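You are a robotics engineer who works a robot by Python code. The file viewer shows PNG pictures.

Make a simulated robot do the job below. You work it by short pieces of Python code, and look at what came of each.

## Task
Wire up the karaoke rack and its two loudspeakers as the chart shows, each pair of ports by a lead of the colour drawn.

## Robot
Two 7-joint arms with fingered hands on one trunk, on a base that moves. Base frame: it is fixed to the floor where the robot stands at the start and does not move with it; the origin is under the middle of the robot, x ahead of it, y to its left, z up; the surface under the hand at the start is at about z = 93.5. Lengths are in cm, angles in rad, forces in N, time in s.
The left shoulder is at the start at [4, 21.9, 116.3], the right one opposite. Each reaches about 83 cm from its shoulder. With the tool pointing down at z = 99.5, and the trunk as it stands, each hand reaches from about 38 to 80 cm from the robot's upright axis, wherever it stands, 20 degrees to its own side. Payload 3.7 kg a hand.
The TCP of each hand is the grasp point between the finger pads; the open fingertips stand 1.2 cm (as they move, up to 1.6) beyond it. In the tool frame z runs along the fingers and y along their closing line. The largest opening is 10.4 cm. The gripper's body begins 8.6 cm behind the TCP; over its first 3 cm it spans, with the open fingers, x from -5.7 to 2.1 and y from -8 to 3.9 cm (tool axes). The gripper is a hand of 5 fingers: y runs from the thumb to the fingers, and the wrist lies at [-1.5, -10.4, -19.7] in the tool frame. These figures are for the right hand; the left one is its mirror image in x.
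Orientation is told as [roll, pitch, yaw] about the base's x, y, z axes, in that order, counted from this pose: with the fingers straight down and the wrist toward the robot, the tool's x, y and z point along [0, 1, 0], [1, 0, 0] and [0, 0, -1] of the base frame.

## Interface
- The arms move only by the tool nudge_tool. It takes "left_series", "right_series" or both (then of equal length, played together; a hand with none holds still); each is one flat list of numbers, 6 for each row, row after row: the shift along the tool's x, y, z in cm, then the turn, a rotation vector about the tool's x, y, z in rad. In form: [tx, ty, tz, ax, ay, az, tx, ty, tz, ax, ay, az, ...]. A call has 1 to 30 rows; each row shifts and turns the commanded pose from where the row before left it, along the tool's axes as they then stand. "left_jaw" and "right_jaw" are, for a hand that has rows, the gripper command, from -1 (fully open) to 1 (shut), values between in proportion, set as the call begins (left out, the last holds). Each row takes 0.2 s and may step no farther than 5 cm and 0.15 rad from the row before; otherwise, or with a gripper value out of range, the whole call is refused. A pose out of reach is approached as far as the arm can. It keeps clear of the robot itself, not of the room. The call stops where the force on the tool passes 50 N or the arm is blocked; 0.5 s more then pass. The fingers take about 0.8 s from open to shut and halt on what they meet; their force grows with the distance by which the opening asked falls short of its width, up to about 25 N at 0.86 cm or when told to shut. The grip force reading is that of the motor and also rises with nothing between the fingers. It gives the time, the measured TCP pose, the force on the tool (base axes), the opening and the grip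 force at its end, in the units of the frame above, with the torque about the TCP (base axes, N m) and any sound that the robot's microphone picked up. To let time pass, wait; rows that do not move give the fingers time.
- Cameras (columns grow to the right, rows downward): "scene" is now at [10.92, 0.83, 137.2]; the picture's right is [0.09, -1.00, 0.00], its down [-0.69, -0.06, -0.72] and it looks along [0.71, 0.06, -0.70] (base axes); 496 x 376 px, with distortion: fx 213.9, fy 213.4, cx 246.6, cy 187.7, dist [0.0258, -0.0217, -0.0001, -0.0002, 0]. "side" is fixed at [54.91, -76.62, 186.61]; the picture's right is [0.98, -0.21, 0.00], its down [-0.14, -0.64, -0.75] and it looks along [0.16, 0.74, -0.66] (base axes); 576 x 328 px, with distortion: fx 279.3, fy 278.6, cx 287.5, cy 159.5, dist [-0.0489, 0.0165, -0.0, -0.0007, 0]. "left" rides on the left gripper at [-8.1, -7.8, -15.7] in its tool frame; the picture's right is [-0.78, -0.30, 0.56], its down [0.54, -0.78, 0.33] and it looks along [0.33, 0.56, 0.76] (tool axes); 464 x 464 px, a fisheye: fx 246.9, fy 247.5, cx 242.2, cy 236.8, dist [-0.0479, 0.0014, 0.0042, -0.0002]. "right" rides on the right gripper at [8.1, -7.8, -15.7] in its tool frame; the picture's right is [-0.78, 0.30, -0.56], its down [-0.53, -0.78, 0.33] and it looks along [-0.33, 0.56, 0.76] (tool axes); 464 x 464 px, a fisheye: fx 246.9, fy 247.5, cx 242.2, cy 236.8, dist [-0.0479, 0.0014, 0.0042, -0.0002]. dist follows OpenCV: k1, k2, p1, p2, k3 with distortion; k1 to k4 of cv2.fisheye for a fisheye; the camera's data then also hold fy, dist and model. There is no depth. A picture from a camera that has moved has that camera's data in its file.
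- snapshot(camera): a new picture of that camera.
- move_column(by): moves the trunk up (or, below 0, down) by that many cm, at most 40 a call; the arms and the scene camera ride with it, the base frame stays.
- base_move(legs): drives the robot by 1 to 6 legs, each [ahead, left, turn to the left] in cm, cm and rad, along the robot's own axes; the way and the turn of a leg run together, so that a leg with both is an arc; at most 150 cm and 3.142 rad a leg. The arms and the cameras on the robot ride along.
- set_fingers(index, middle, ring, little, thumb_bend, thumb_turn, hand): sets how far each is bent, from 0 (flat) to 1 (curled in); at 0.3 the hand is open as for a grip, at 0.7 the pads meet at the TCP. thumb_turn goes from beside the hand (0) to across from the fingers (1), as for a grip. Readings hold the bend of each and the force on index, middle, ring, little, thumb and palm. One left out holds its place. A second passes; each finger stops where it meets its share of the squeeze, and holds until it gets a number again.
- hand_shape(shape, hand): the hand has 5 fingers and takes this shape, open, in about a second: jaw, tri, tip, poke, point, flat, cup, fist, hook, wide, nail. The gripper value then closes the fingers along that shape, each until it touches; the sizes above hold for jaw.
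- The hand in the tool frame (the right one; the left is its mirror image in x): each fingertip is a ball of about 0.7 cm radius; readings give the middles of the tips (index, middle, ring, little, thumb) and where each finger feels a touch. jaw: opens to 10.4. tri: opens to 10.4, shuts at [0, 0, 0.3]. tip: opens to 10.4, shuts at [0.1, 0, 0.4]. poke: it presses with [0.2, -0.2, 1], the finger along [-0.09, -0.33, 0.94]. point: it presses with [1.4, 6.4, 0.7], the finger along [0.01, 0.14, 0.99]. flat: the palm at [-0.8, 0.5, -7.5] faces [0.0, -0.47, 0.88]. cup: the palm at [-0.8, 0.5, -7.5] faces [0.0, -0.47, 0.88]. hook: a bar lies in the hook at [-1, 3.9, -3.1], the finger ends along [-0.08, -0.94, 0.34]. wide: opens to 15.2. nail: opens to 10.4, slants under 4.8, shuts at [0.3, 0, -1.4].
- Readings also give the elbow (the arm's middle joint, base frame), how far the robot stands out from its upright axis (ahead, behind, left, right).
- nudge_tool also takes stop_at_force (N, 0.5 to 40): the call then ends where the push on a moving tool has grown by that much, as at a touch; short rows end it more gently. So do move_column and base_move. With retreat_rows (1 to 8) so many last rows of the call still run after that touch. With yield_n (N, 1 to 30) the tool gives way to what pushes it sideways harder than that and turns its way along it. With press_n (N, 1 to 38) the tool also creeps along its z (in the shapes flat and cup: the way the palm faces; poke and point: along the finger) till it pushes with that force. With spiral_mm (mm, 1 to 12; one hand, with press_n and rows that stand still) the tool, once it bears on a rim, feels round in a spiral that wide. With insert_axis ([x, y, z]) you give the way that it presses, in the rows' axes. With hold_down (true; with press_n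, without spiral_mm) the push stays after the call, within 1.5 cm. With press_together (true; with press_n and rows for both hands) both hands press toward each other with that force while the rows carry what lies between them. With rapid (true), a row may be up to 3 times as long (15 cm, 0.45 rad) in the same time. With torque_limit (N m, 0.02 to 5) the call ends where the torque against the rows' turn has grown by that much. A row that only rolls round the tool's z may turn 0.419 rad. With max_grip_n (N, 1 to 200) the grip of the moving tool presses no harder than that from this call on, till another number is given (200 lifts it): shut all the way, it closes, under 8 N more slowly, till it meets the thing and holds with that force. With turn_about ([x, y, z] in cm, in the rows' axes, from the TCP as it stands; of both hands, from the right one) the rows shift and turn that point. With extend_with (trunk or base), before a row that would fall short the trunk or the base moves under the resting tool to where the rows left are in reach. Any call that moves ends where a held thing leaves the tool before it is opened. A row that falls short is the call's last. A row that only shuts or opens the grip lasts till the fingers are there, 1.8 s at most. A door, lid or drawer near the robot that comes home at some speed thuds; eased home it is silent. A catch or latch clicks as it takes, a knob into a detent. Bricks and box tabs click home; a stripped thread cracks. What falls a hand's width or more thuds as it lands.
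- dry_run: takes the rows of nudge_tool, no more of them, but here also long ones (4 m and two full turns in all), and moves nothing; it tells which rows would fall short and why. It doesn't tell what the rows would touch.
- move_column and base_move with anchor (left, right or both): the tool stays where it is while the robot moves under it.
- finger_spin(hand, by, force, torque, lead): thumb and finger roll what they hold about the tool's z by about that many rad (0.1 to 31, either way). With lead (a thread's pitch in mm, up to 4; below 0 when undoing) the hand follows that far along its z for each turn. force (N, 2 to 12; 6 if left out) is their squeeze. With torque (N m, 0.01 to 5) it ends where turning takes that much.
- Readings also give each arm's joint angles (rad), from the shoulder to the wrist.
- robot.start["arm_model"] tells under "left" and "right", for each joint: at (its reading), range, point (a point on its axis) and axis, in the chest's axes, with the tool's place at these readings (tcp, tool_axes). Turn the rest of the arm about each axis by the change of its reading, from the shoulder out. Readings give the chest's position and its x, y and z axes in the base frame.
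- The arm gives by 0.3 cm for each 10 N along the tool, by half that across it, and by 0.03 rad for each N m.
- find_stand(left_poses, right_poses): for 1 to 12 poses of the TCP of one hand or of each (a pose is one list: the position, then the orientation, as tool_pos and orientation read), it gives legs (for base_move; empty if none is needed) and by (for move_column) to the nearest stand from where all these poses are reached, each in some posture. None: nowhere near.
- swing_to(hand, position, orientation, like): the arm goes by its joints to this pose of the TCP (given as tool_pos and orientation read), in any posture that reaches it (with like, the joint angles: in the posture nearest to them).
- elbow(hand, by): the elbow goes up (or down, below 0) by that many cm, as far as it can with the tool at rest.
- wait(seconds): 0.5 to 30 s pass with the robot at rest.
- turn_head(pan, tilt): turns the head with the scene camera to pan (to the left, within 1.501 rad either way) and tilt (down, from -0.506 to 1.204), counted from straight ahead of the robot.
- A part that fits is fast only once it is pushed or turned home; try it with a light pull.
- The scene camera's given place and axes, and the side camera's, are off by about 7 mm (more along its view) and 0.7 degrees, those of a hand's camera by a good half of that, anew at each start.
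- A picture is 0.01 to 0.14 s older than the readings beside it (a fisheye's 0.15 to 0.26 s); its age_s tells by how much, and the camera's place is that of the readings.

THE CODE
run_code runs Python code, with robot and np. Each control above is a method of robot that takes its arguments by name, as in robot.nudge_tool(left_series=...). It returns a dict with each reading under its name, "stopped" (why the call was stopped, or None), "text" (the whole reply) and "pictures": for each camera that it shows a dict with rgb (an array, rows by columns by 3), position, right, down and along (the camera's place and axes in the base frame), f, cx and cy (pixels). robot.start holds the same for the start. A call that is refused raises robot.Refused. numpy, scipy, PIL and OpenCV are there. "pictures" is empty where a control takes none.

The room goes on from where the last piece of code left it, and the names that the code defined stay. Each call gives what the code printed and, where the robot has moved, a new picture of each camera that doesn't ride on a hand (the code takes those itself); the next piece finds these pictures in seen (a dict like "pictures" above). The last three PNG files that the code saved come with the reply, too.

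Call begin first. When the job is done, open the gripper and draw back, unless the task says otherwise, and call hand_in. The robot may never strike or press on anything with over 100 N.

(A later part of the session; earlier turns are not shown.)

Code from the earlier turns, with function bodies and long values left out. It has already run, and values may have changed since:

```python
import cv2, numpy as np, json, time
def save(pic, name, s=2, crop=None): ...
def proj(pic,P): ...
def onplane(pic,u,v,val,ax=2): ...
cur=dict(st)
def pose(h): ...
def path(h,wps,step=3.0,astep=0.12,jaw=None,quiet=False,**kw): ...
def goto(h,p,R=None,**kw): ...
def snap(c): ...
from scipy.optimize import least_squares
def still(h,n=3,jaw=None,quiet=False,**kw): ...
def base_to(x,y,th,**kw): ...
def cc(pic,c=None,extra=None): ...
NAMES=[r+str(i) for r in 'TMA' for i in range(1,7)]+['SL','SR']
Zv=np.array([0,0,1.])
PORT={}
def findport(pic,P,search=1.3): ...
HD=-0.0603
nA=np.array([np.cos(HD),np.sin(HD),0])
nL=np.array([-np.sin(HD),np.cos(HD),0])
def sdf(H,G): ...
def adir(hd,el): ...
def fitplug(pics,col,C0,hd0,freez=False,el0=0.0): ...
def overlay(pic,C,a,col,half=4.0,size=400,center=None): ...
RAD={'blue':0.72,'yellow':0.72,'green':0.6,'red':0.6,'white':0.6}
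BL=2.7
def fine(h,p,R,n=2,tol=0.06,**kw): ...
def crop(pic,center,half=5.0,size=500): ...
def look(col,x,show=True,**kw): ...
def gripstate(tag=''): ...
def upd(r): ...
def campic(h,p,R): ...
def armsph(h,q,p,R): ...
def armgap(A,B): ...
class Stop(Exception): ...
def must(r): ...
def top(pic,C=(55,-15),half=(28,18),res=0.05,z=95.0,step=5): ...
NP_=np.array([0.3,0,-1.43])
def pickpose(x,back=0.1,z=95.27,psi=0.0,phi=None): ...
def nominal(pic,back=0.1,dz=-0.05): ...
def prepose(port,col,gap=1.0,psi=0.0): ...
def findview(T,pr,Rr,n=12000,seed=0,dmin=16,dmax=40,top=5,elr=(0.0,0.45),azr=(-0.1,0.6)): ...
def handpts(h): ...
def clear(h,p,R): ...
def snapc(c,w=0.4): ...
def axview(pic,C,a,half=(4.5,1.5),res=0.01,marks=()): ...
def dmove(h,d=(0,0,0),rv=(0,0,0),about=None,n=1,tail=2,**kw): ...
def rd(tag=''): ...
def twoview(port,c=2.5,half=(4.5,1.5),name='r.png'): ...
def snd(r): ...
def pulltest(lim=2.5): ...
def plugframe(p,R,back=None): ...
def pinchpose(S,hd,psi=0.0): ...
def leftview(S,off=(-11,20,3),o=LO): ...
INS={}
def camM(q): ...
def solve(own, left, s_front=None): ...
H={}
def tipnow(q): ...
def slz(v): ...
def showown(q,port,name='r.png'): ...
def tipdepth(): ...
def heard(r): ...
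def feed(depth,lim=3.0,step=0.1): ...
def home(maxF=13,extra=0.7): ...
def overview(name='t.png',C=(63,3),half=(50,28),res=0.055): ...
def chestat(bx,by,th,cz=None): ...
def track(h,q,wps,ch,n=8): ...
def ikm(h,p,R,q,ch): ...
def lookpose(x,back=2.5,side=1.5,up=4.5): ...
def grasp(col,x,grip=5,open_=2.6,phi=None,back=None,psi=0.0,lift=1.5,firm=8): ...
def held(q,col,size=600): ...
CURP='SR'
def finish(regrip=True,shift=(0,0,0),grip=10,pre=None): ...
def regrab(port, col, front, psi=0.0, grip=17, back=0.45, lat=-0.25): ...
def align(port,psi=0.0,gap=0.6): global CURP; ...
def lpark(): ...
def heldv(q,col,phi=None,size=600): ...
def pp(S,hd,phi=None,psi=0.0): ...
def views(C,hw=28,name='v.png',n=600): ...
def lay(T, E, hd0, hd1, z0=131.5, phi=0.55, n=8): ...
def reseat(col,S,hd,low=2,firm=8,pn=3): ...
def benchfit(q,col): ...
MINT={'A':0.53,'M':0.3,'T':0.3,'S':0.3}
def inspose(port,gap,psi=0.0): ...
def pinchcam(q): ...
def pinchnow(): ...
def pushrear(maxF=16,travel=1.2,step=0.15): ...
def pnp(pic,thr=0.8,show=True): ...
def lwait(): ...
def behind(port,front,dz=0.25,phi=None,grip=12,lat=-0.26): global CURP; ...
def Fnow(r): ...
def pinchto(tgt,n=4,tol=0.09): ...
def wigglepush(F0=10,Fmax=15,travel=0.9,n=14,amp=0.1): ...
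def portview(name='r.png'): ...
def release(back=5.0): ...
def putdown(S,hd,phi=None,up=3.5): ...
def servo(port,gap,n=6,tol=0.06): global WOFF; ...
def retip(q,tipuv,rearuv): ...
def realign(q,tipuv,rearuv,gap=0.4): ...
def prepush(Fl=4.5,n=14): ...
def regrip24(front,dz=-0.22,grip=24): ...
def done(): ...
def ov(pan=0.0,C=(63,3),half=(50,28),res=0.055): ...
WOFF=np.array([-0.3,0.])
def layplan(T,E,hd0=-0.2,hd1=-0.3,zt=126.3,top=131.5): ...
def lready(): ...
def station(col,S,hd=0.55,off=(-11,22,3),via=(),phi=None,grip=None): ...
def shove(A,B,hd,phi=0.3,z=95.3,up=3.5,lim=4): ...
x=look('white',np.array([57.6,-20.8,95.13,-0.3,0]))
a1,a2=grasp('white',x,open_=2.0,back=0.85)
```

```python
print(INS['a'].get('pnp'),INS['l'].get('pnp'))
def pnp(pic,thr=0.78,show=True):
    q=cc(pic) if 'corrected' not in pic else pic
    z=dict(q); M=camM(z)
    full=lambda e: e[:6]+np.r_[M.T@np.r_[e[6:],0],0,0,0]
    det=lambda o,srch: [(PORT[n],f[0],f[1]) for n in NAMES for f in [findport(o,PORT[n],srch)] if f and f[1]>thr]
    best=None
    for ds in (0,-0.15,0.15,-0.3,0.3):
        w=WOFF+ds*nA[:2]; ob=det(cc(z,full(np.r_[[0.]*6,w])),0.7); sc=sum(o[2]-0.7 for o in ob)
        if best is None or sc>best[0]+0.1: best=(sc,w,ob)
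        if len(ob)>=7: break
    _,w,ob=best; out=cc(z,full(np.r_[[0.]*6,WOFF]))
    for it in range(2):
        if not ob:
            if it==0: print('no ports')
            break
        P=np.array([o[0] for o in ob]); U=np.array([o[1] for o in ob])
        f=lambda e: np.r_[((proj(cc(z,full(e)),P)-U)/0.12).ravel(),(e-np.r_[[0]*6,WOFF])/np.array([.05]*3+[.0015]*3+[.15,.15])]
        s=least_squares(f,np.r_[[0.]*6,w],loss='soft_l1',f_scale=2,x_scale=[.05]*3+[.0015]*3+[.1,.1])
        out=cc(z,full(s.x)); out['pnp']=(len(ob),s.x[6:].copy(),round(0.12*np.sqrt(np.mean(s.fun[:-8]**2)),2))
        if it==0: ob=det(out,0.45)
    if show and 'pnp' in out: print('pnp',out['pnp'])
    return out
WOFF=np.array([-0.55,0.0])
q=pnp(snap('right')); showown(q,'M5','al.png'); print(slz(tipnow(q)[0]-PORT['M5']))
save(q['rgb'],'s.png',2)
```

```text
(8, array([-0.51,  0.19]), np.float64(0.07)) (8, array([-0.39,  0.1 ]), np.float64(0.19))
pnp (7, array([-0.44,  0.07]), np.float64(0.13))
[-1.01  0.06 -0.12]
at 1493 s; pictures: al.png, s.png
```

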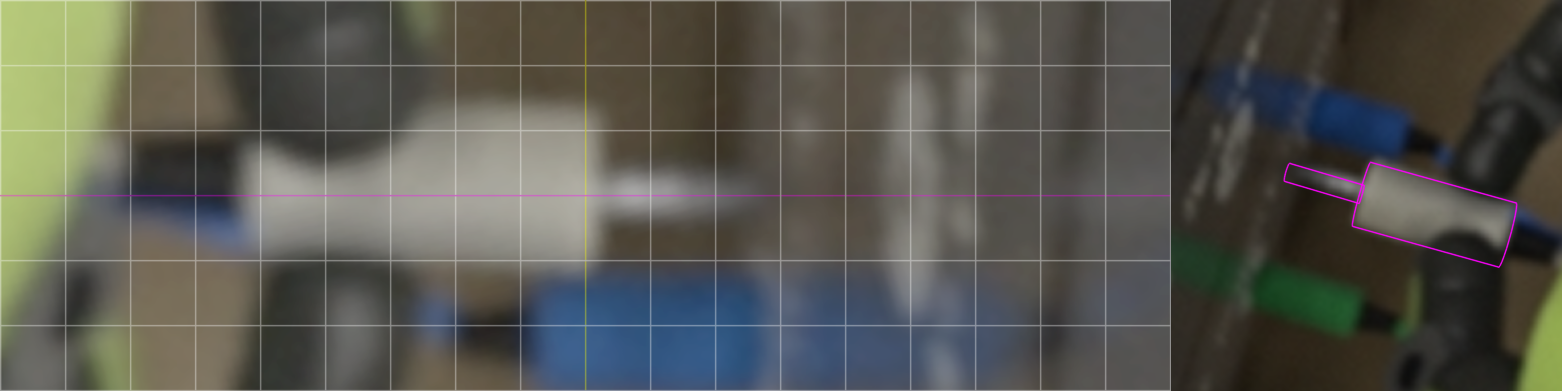

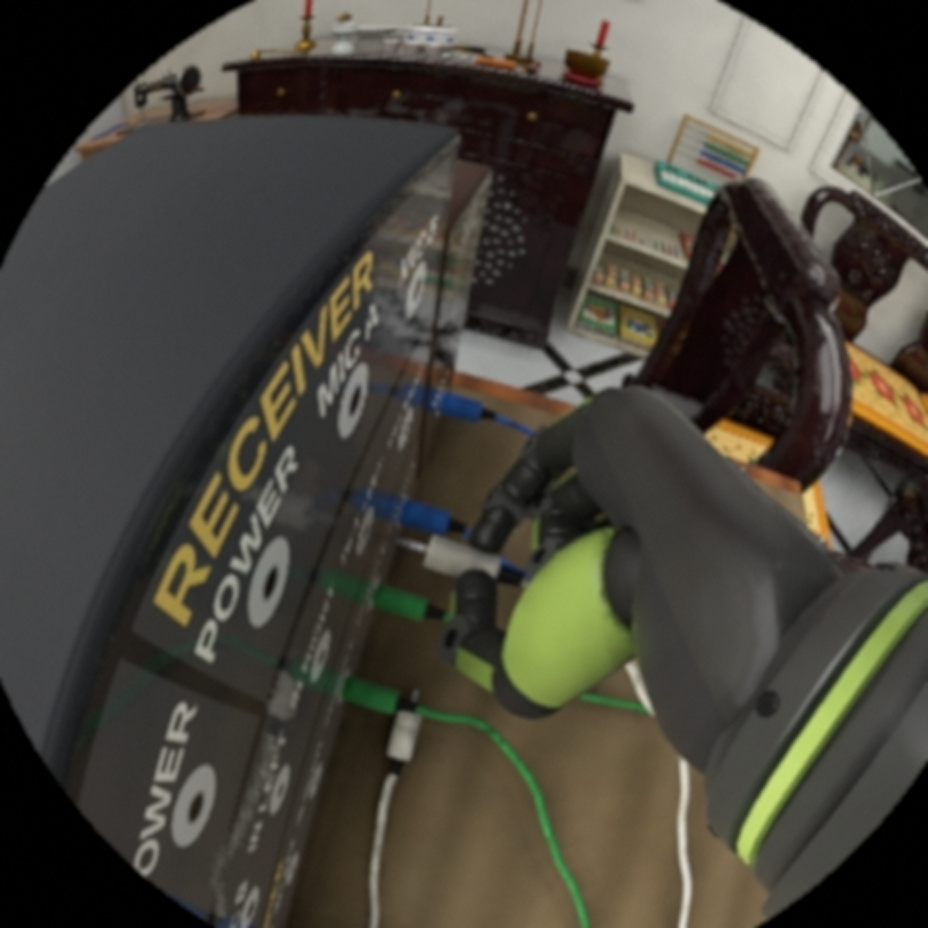

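```python
WOFF=np.array([-0.46,0.08])
def settip(q,l,z):
    tip,d=tipnow(q); e=slz(tip-PORT[CURP]); t=PORT[CURP]+nA*e[0]+nL*l+Zv*z
    H['tip']=camM(q).T@(t-q['position']); p,R=pose('right'); H['tipT']=R.T@(t-p)
settip(q,-0.03,-0.04)
q,e=servo('M5',0.45); showown(q,'M5','al.png')
r=feed(0.6,lim=2.0,step=0.08); gripstate(); q=portview()
```

```text
tip [-1.01 -0.03 -0.04] by readings [-1.01 -0.02 -0.04] dir [-0.005, -0.004] 7
 tip [-0.44 -0.04  0.09] by readings [-0.43 -0.25  0.01] dir [-0.003, -0.004] 5
 tip [-0.41 -0.01  0.05] by readings [-0.41  0.07 -0.07] dir [-0.004, -0.004] 5
feed [ 0.56 -0.07  0.  ] F [-1.55 -0.06  0.09] stopped
 w 0.42 g 6.7 ff [7.6, 0.0, 0.0, 0.0, 6.6] idx [ 0.43  0.8  -1.32] th [ 0.18 -1.31 -1.46] touch [[0.27, 0.33, -1.22], [0.21, -0.74, -1.17]] z 103.82 F [-1.55, 0.03, 0.09]
pinch [-2.88 -0.15  0.12] [-2.36 -0.07  0.11] (2, array([-0.5 , -0.05]), np.float64(0.1))
at 1500 s; pictures: scene, side, al.png, r.png
```

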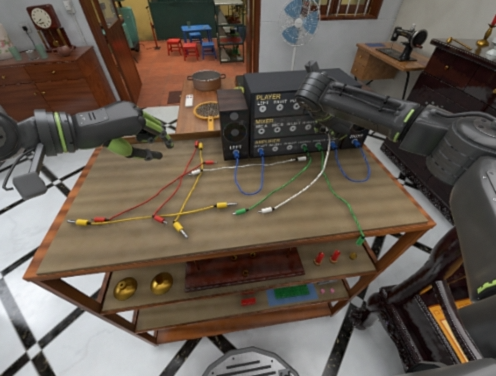

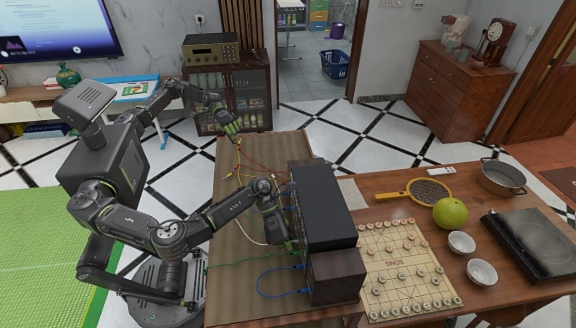

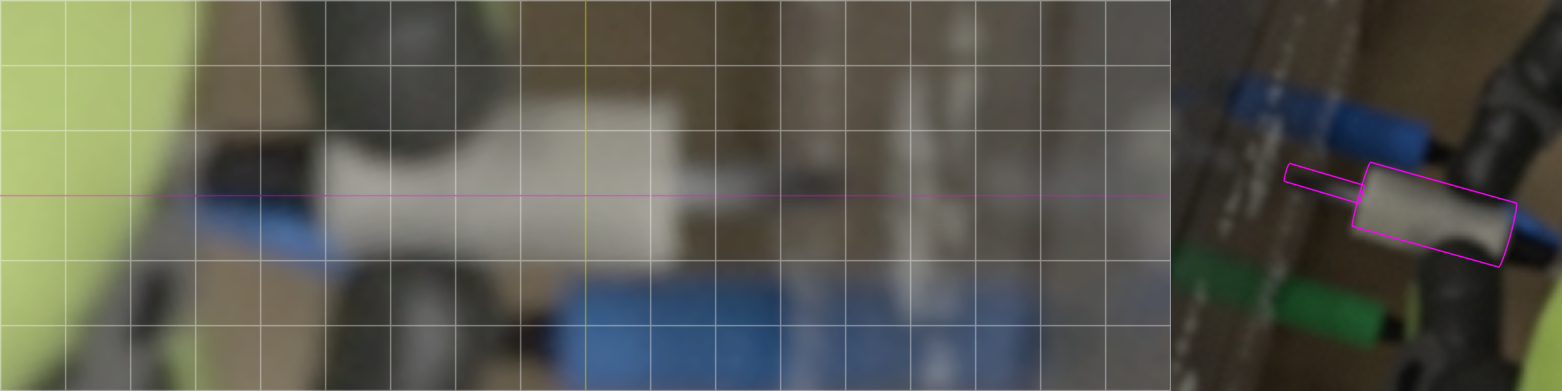

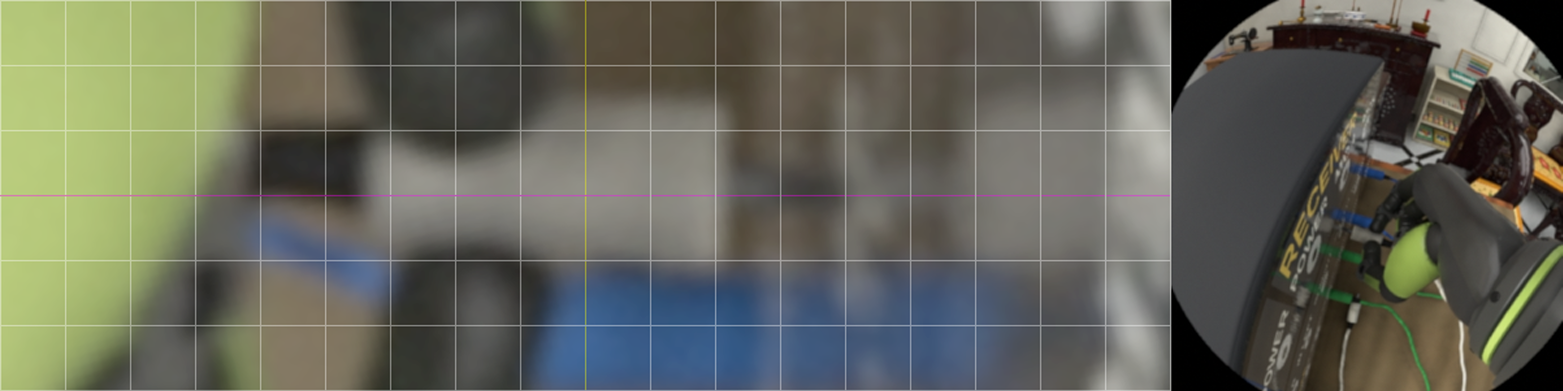

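```python
def regrip24(front,dz=-0.2,grip=24,phi=None):
    col=H['col']; F=Fnow(cur)
    if F[0]<-2: dmove('right',d=-0.1*nA,n=1,tail=1)
    r=still('right',3,jaw=1-(2*RAD[col]+0.5)/5.2,quiet=True); snd(r); gripstate('open')
    p,R=pose('right'); S=p+R@NP_; phi=(0.55 if CURP[0] in 'AS' else 0.6) if phi is None else phi
    s=front-BL/2-0.6; e=slz(S+np.r_[WOFF,0]-PORT[CURP])
    must(goto('right',*pp(S+nA*(s-e[0])+nL*(-0.26-e[1])*0.5+Zv*(dz-e[2])*0.5,HD,phi),step=0.4,astep=0.05,quiet=True))
    pinchto((s,-0.26,dz),n=3,tol=0.1)
    r=still('right',5,jaw=1,max_grip_n=8,quiet=True); snd(r)
    r=still('right',4,jaw=1,max_grip_n=grip,quiet=True); snd(r); gripstate('regrip')
dmove('right',d=-0.1*nL+0.05*Zv+0.05*nA,n=1,tail=1)
r=still('right',4,jaw=1,max_grip_n=22,quiet=True); gripstate('22')
st=prepush(Fl=5.5); print(st); gripstate(); q=portview()
```

```text
22 w 0.33 g 10.0 ff [11.3, 0.1, 0.0, 0.1, 10.6] idx [ 0.43  0.8  -1.32] th [ 0.18 -1.31 -1.46] touch [[0.3, 0.34, -1.16], [0.34, -0.82, -1.2]] z 103.8 F [-1.67, 0.49, -0.34]
  pre [ 0.66 -0.04  0.12] F [-2.72  0.19 -0.28] g 21.8
  pre [ 0.77 -0.24  0.15] F [-3.03  1.42 -0.79] g 22.4
  pre [ 0.85 -0.1   0.08] F [-2.89  1.33 -0.79] g 21.8
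  pre [ 0.98 -0.12  0.11] F [-5.59  1.06 -1.01] g 22.2
stop
 w 0.24 g 22.2 ff [20.0, 0.0, 0.0, 0.0, 20.6] idx [ 0.43  0.8  -1.32] th [ 0.19 -1.21 -1.44] touch [[0.23, 0.32, -0.99], [0.42, -0.79, -1.05]] z 103.92 F [-5.52, 1.4, -1.01]
pinch [-2.45 -0.14  0.25] [-1.94 -0.13  0.21] (2, array([-0.49,  0.02]), np.float64(0.12))
at 1506 s; pictures: scene, side, r.png
```

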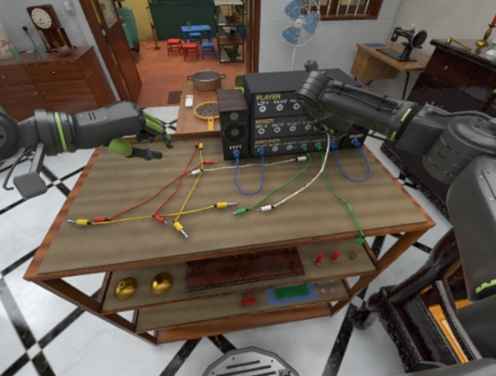

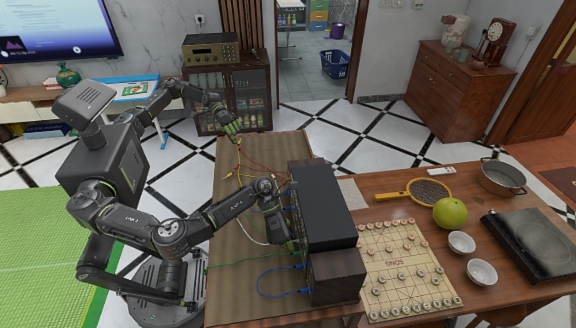

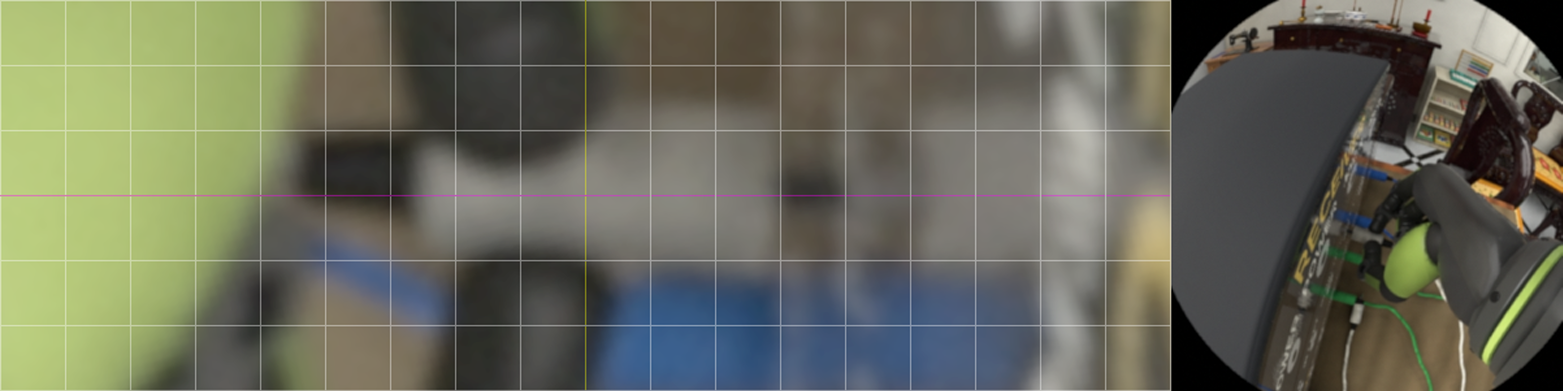

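```python
regrip24(-0.53); ok=wigglepush(F0=11.5,travel=1.0,n=16); print(ok); gripstate()
q=done() if ok else portview()
```

```text
open w 1.74 g 0.1 ff [0.0, 0.0, 0.0, 0.0, 0.0] idx [ 0.35  1.58 -1.41] th [ 0.28 -1.72 -1.45] touch [] z 104.0 F [-0.91, 0.02, -0.36]
  pinch [-2.53 -0.16 -0.24] readings [-2.05 -0.17 -0.17]
regrip w 0.52 g 24.1 ff [20.2, 0.1, 0.0, 0.0, 19.2] idx [ 0.37  0.91 -1.33] th [ 0.32 -1.22 -1.47] touch [[0.35, 0.44, -0.85], [0.42, -0.7, -1.16]] z 103.78 F [-0.52, -0.75, 0.08]
   [ 0.2 -0.   0. ] t 0.04 F [-4.73 -0.71  0.6 ] w 0.53 g 23.3 z 103.79
   [ 0.2 -0.   0. ] t 0.20 F [-6.66 -1.28  0.57] w 0.52 g 23.7 z 103.83
   [ 0.19 -0.    0.  ] t 0.25 F [-8.73 -1.3   0.37] w 0.54 g 24.2 z 103.77
   [0.11 0.   0.  ] t 0.37 F [-10.46  -1.29   0.61] w 0.55 g 23.9 z 103.78
   [0.  0.  0.1] t 0.37 F [-11.09  -1.14   0.47] w 0.55 g 24.5 z 103.78
   [0.  0.  0.1] t 0.41 F [-10.51  -1.27  -0.47] w 0.54 g 23.6 z 103.82
   [ 0.   0.  -0.1] t 0.42 F [-8.98 -0.22  0.02] w 0.54 g 24.2 z 103.79
   [ 0.1 -0.   0. ] t 0.60 F [-8.77 -0.7   0.21] w 0.54 g 23.9 z 103.87
   SOUND ['heard: snap']
   [0.11 0.   0.  ] t 0.67 F [-8.12 -0.2  -0.26] w 0.54 g 24.0 z 104.0
True
 w 0.54 g 24.0 ff [21.2, 0.0, 0.0, 0.1, 21.2] idx [ 0.41  0.85 -1.43] th [ 0.26 -1.19 -1.5 ] touch [[0.45, 0.45, -0.98], [0.28, -0.67, -1.28]] z 104.0 F [-8.12, 0.29, -0.26]
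pull s,l,z [-1.02 -0.11 -1.22] rot [0.005, -0.049, 0.003] F [3.57, -0.79, -0.18] None
open w 1.91 g 0.0 ff [0.0, 0.1, 0.1, 0.0, 0.0] idx [ 0.29  1.72 -1.34] th [ 0.13 -1.65 -1.39] touch [] z 103.88 F [0.16, -0.43, 0.32]
pinch [-7.85 -0.04  2.83] [-7.38 -0.08  2.85] (10, array([-0.42,  0.08]), np.float64(0.07))
at 1532 s; pictures: scene, side, r.png
```

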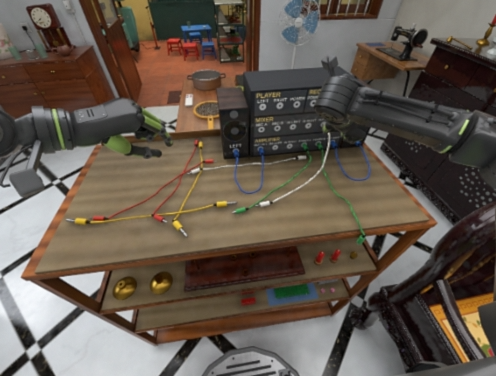

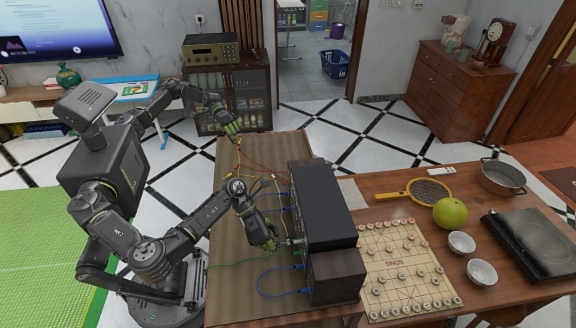

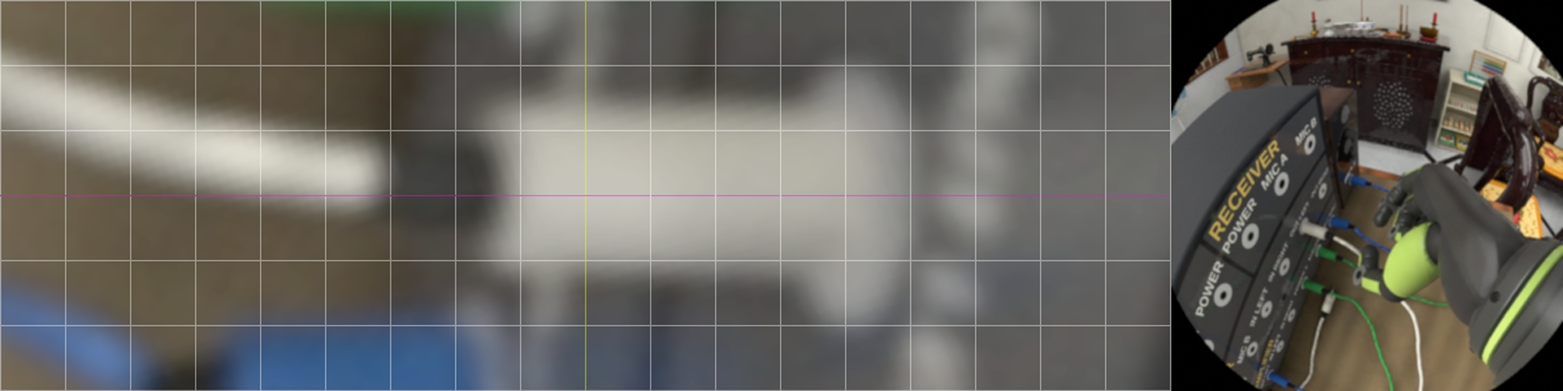

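```python
lpark()
p,R=pose('right'); must(path('right',[(p+np.array([-5,0,4]),R),pp((50,-14,108),1.0)],step=2.5,quiet=True))
s=cc(snap('scene'))
P=onplane(s,264.5,203.5,95.1); print(P)
x=look('white',np.array([P[0],P[1],95.13,1.85,0]))
```

```text
[49.75 -2.31 95.1 ]
plug [50.   -2.09 95.13  1.65 -0.  ] 0.21
at 1541 s; pictures: scene, side, look.png
```

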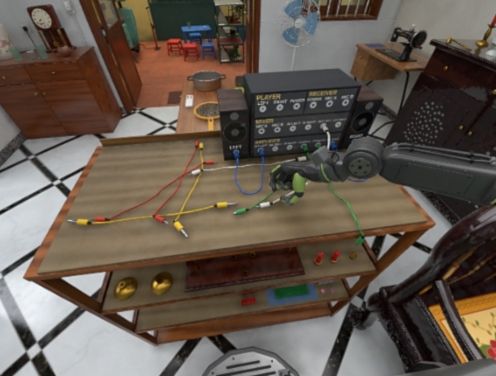

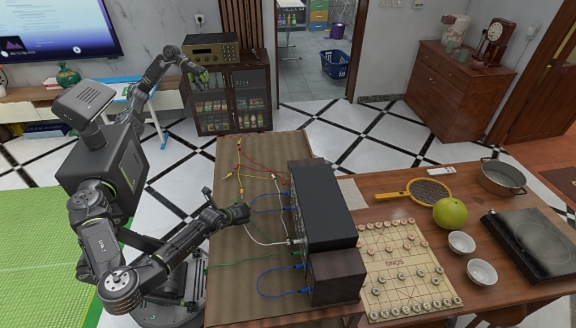

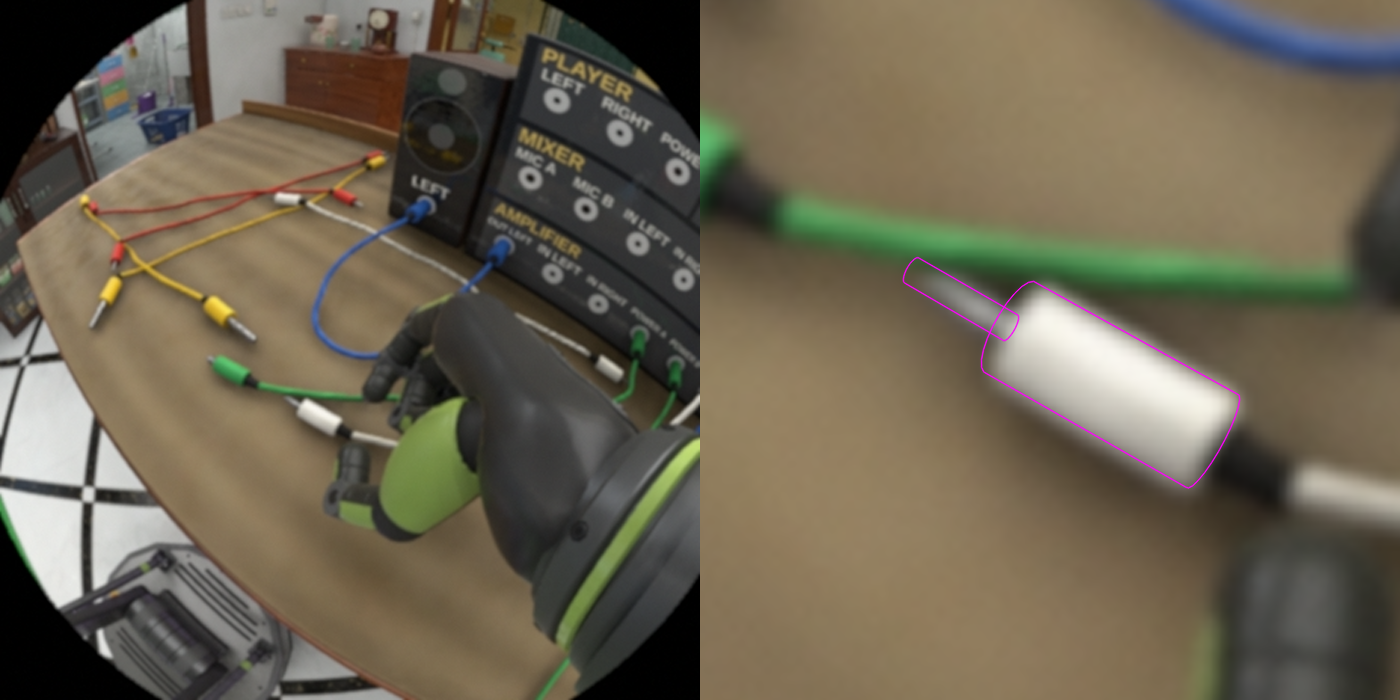

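```python
shove((52.1,-5.0),(48.6,-4.2),0.35,phi=0.2)
x=look('white',np.array([48.6,-2.2,95.13,1.35,0]))
```

```text
shove z 95.75 touch
stopped [51.13 -4.87 94.36]
plug [49.8  -2.04 95.13  1.79 -0.  ] 0.181
at 1553 s; pictures: scene, side, look.png
```

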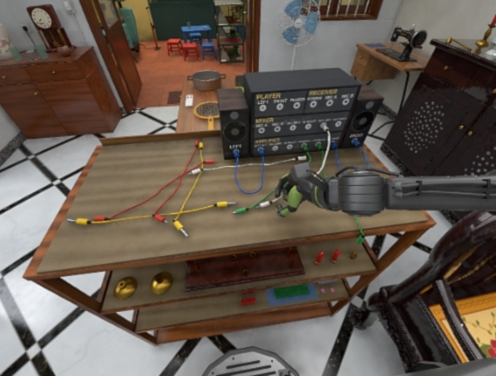

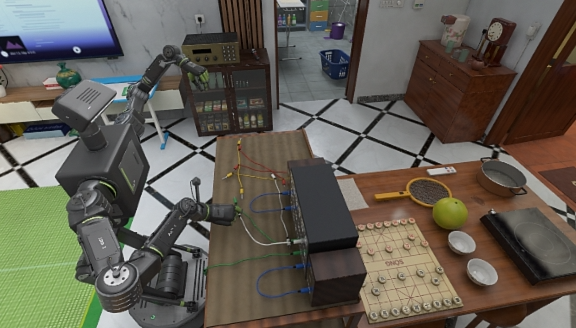

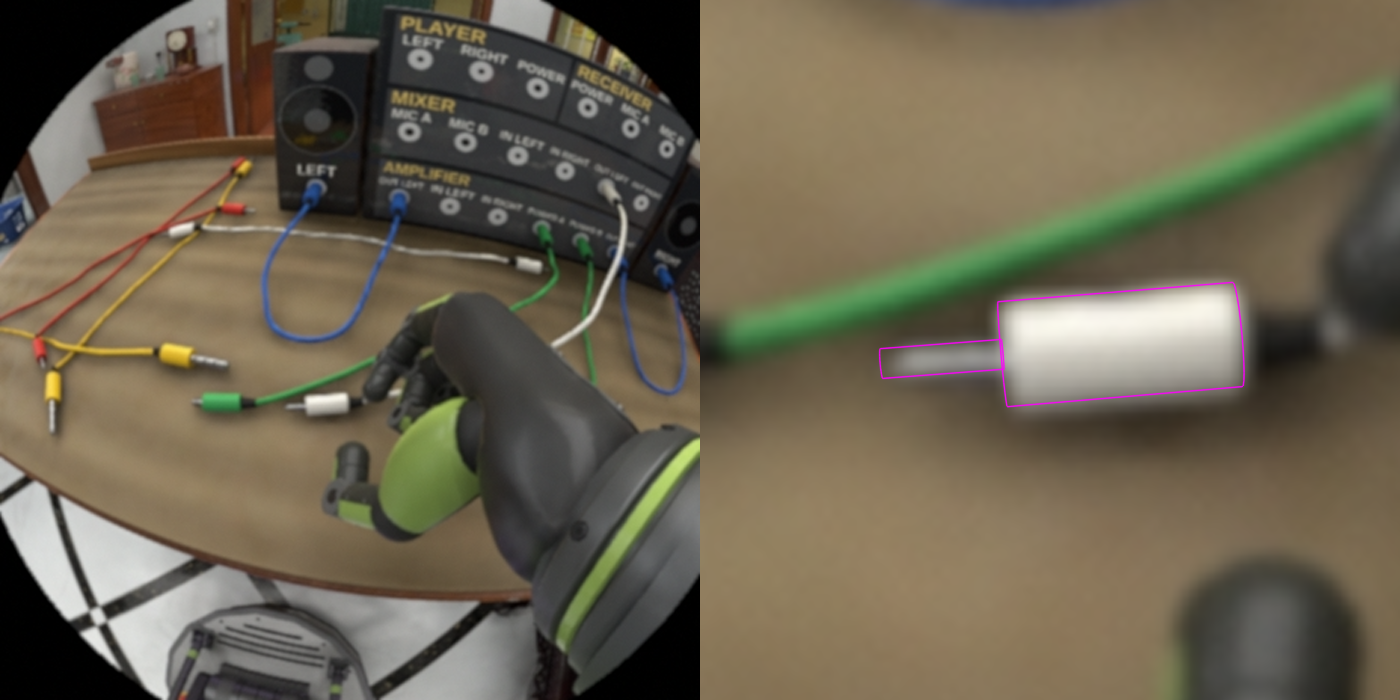

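```python
x2=x.copy(); x2[0]-=0.15
a1,a2=grasp('white',x2,open_=1.9,back=0.85)
save(np.hstack([heldv(a1,'white'),heldv(a2,'white'),cv2.resize(a2['rgb'],(600,600))]),'r.png',0.8)
if cur['right_finger_force']<5: still('right',4,jaw=1,max_grip_n=15,quiet=True); gripstate('15')
```

```text
down [-0.06  0.05  0.14] None
press w 1.89 g 0.1 ff [0.0, 0.1, 0.0, 0.1, 0.1] idx [ 0.29  1.76 -1.36] th [ 0.22 -1.68 -1.52] touch [] z 94.01 F [0.24, -0.26, 1.3]
shut w 0.72 g 5.0 ff [4.6, 0.0, 0.1, 0.0, 4.5] idx [ 0.39  0.98 -1.38] th [ 0.19 -1.23 -1.52] touch [[0.2, 0.45, -1.19], [0.24, -0.68, -1.33]] z 93.92 F [0.73, 0.23, 1.63]
firm w 0.7 g 7.7 ff [6.5, 0.0, 0.0, 0.0, 6.3] idx [ 0.39  0.98 -1.38] th [ 0.33 -1.16 -1.46] touch [[0.27, 0.42, -1.13], [0.3, -0.67, -1.18]] z 93.91 F [0.68, 0.71, 2.42]
lifted w 0.69 g 8.2 ff [6.4, 0.1, 0.0, 0.0, 6.3] idx [ 0.39  0.98 -1.38] th [ 0.33 -1.16 -1.46] touch [[0.27, 0.37, -1.14], [0.31, -0.66, -1.24]] z 95.42 F [0.0, -0.15, -0.21]
at 1563 s; pictures: scene, side, r.png
```

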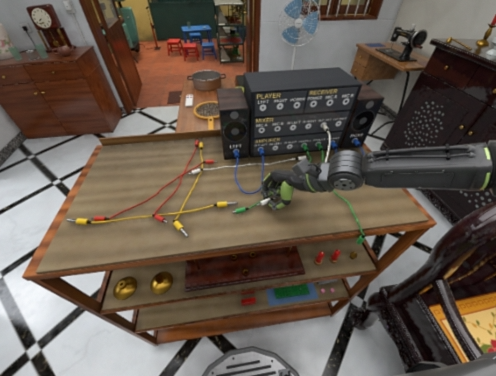

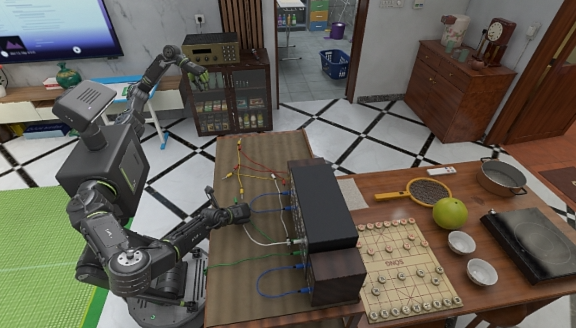

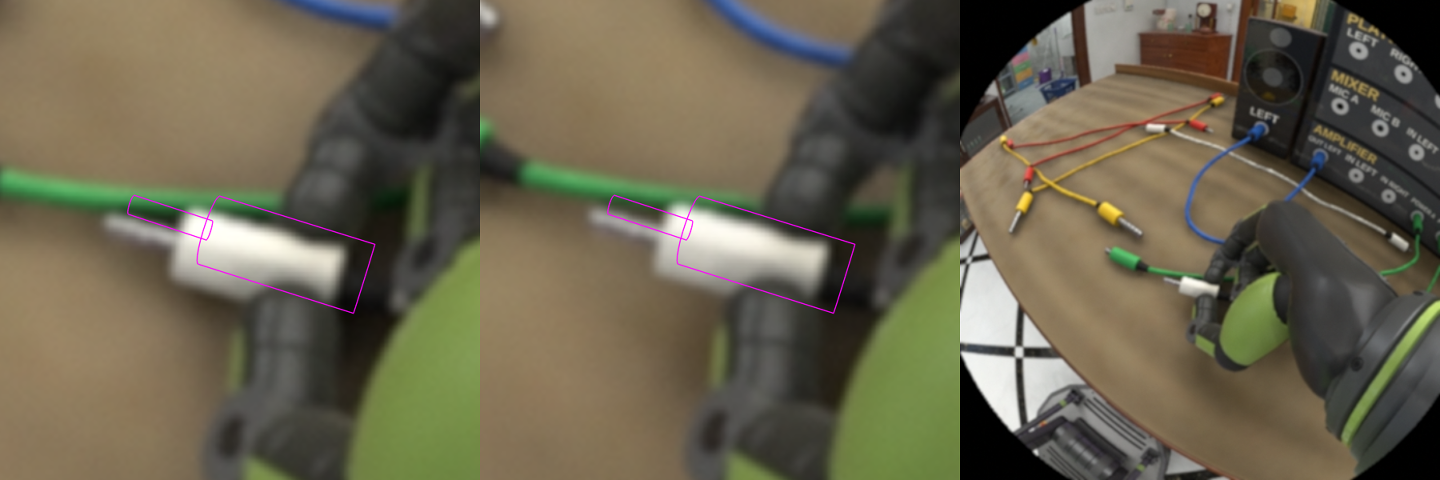

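```python
p,R=pose('right'); must(goto('right',p+[0.5,-1.5,3],R,step=0.6,quiet=True)); still('right',2,quiet=True); gripstate()
_=views((52,-5,97),hw=16)
```

```text
w 0.69 g 8.2 ff [6.5, 0.0, 0.0, 0.1, 6.2] idx [ 0.39  0.98 -1.38] th [ 0.32 -1.17 -1.63] touch [[0.25, 0.4, -1.05], [0.31, -0.72, -1.2]] z 98.46 F [0.16, 0.2, -0.18]
at 1565 s; pictures: scene, side, v.png
```

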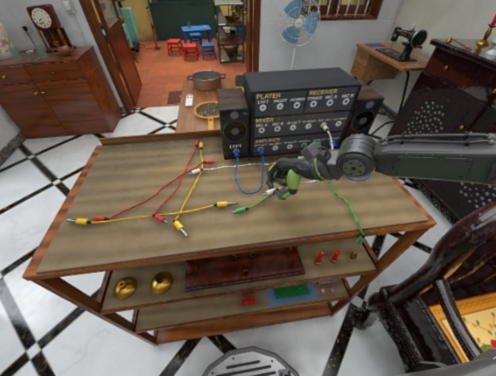

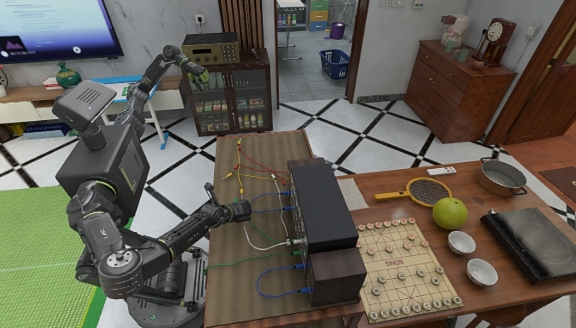

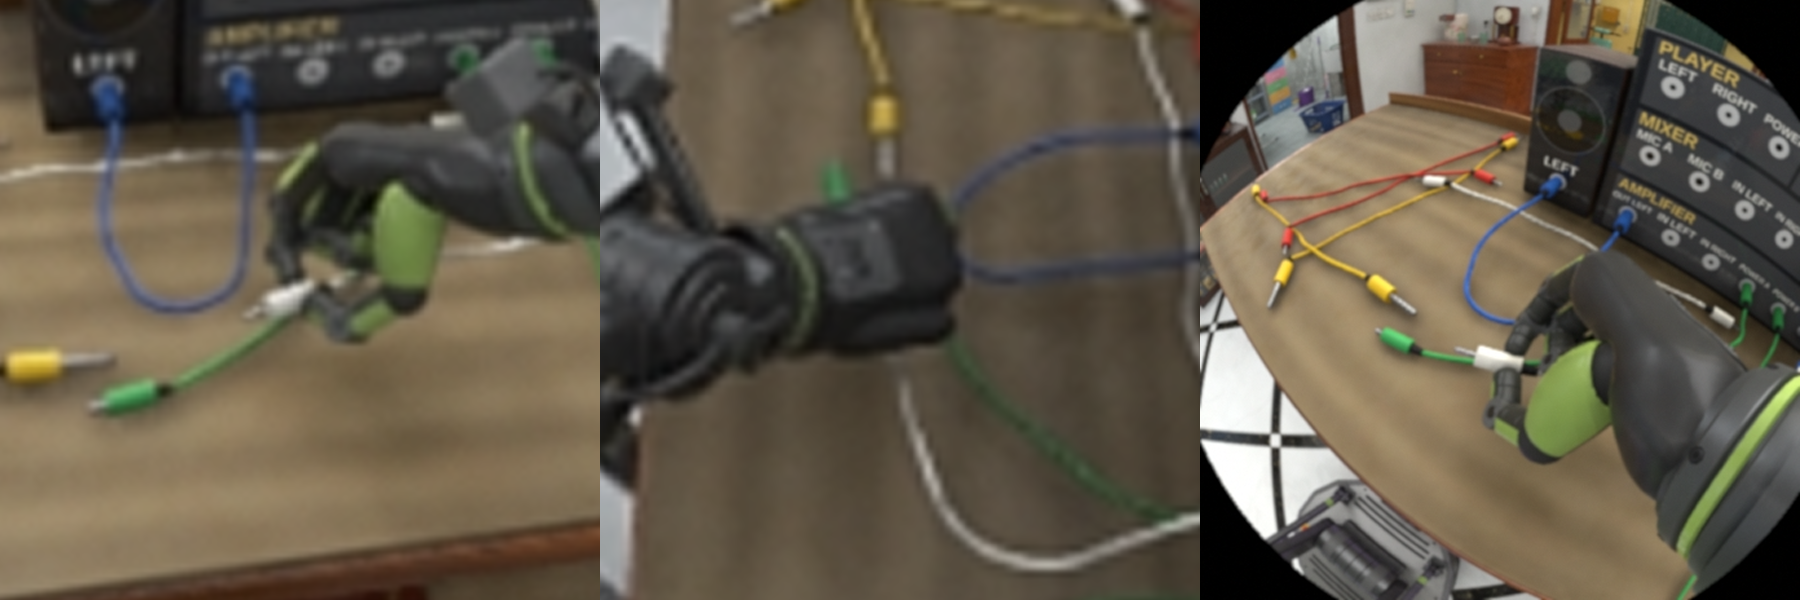

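```python
must(path('right',[pp((54,-10,102),1.1),pp((58,-13,102),0.5)],step=1.2,astep=0.08,quiet=True))
base_to(3.7,17,-0.054,anchor='right')
lready(); station('white',(58,-13,102),hd=0.45)
```

```text
base [3.82, 16.7, -0.051] None [58.4, 32.3, 61.9, 53.9]
dist 24.8 M [[0.9, -0.43], [-0.14, 0.99]]
station w 0.66 g 8.4 ff [6.7, 0.0, 0.0, 0.0, 6.2] idx [ 0.39  0.98 -1.38] th [ 0.32 -1.17 -1.63] touch [[0.28, 0.38, -1.04], [0.38, -0.71, -1.21]] z 100.58 F [-0.04, 0.05, -0.15]
at 1582 s; pictures: scene, side, insp.png
```

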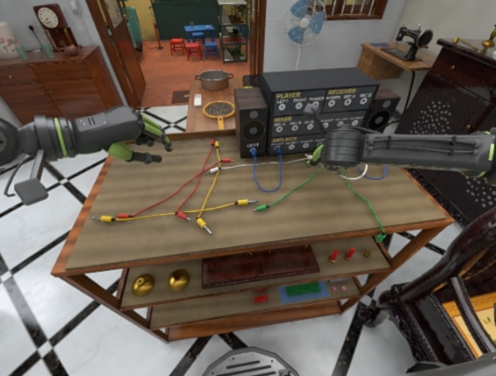

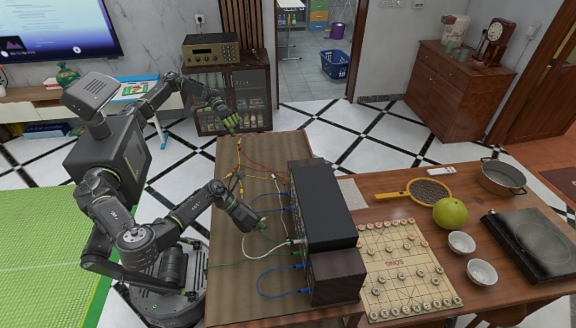

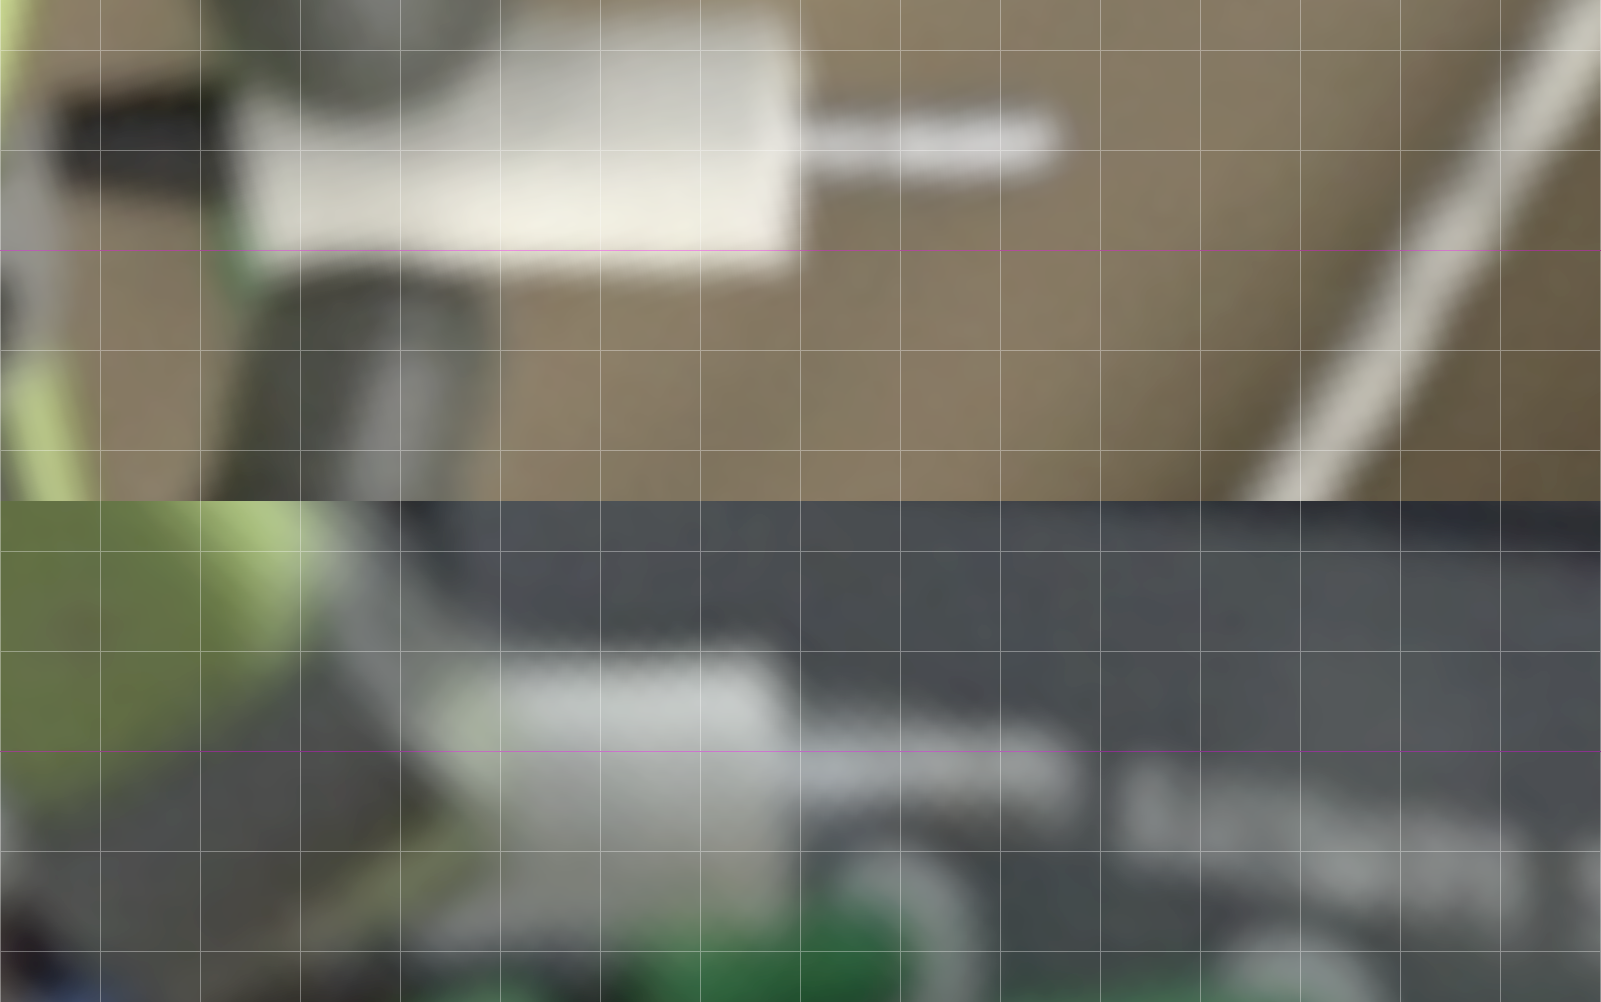

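```python
solve([(515,148),(1060,142)],[(515,795),(1070,773)])
q,e=align('A2',gap=0.45)
```

```text
in hand: centre [ 0.07  0.49 -0.15] dir [0.998, 0.032, 0.045] tip [ 2.81  0.58 -0.03]
clear (-0.3, 2.8)
 tip [-1.07 -0.09 -0.01] by readings [-0.97  0.13 -0.05] dir [0.001, 0.023] 10
 tip [-0.5  -0.07  0.13] by readings [-0.25  0.21  0.13] dir [0.001, 0.023] 10
 tip [-0.47  0.01  0.01] by readings [-0.26  0.32  0.07] dir [0.001, 0.023] 10
 w 0.66 g 8.2 ff [6.6, 0.0, 0.1, 0.1, 6.2] idx [ 0.39  0.98 -1.38] th [ 0.32 -1.17 -1.63] touch [[0.23, 0.36, -1.09], [0.31, -0.67, -1.18]] z 96.71 F [0.21, 0.27, 0.04]
at 1588 s; pictures: scene, side, al.png
```

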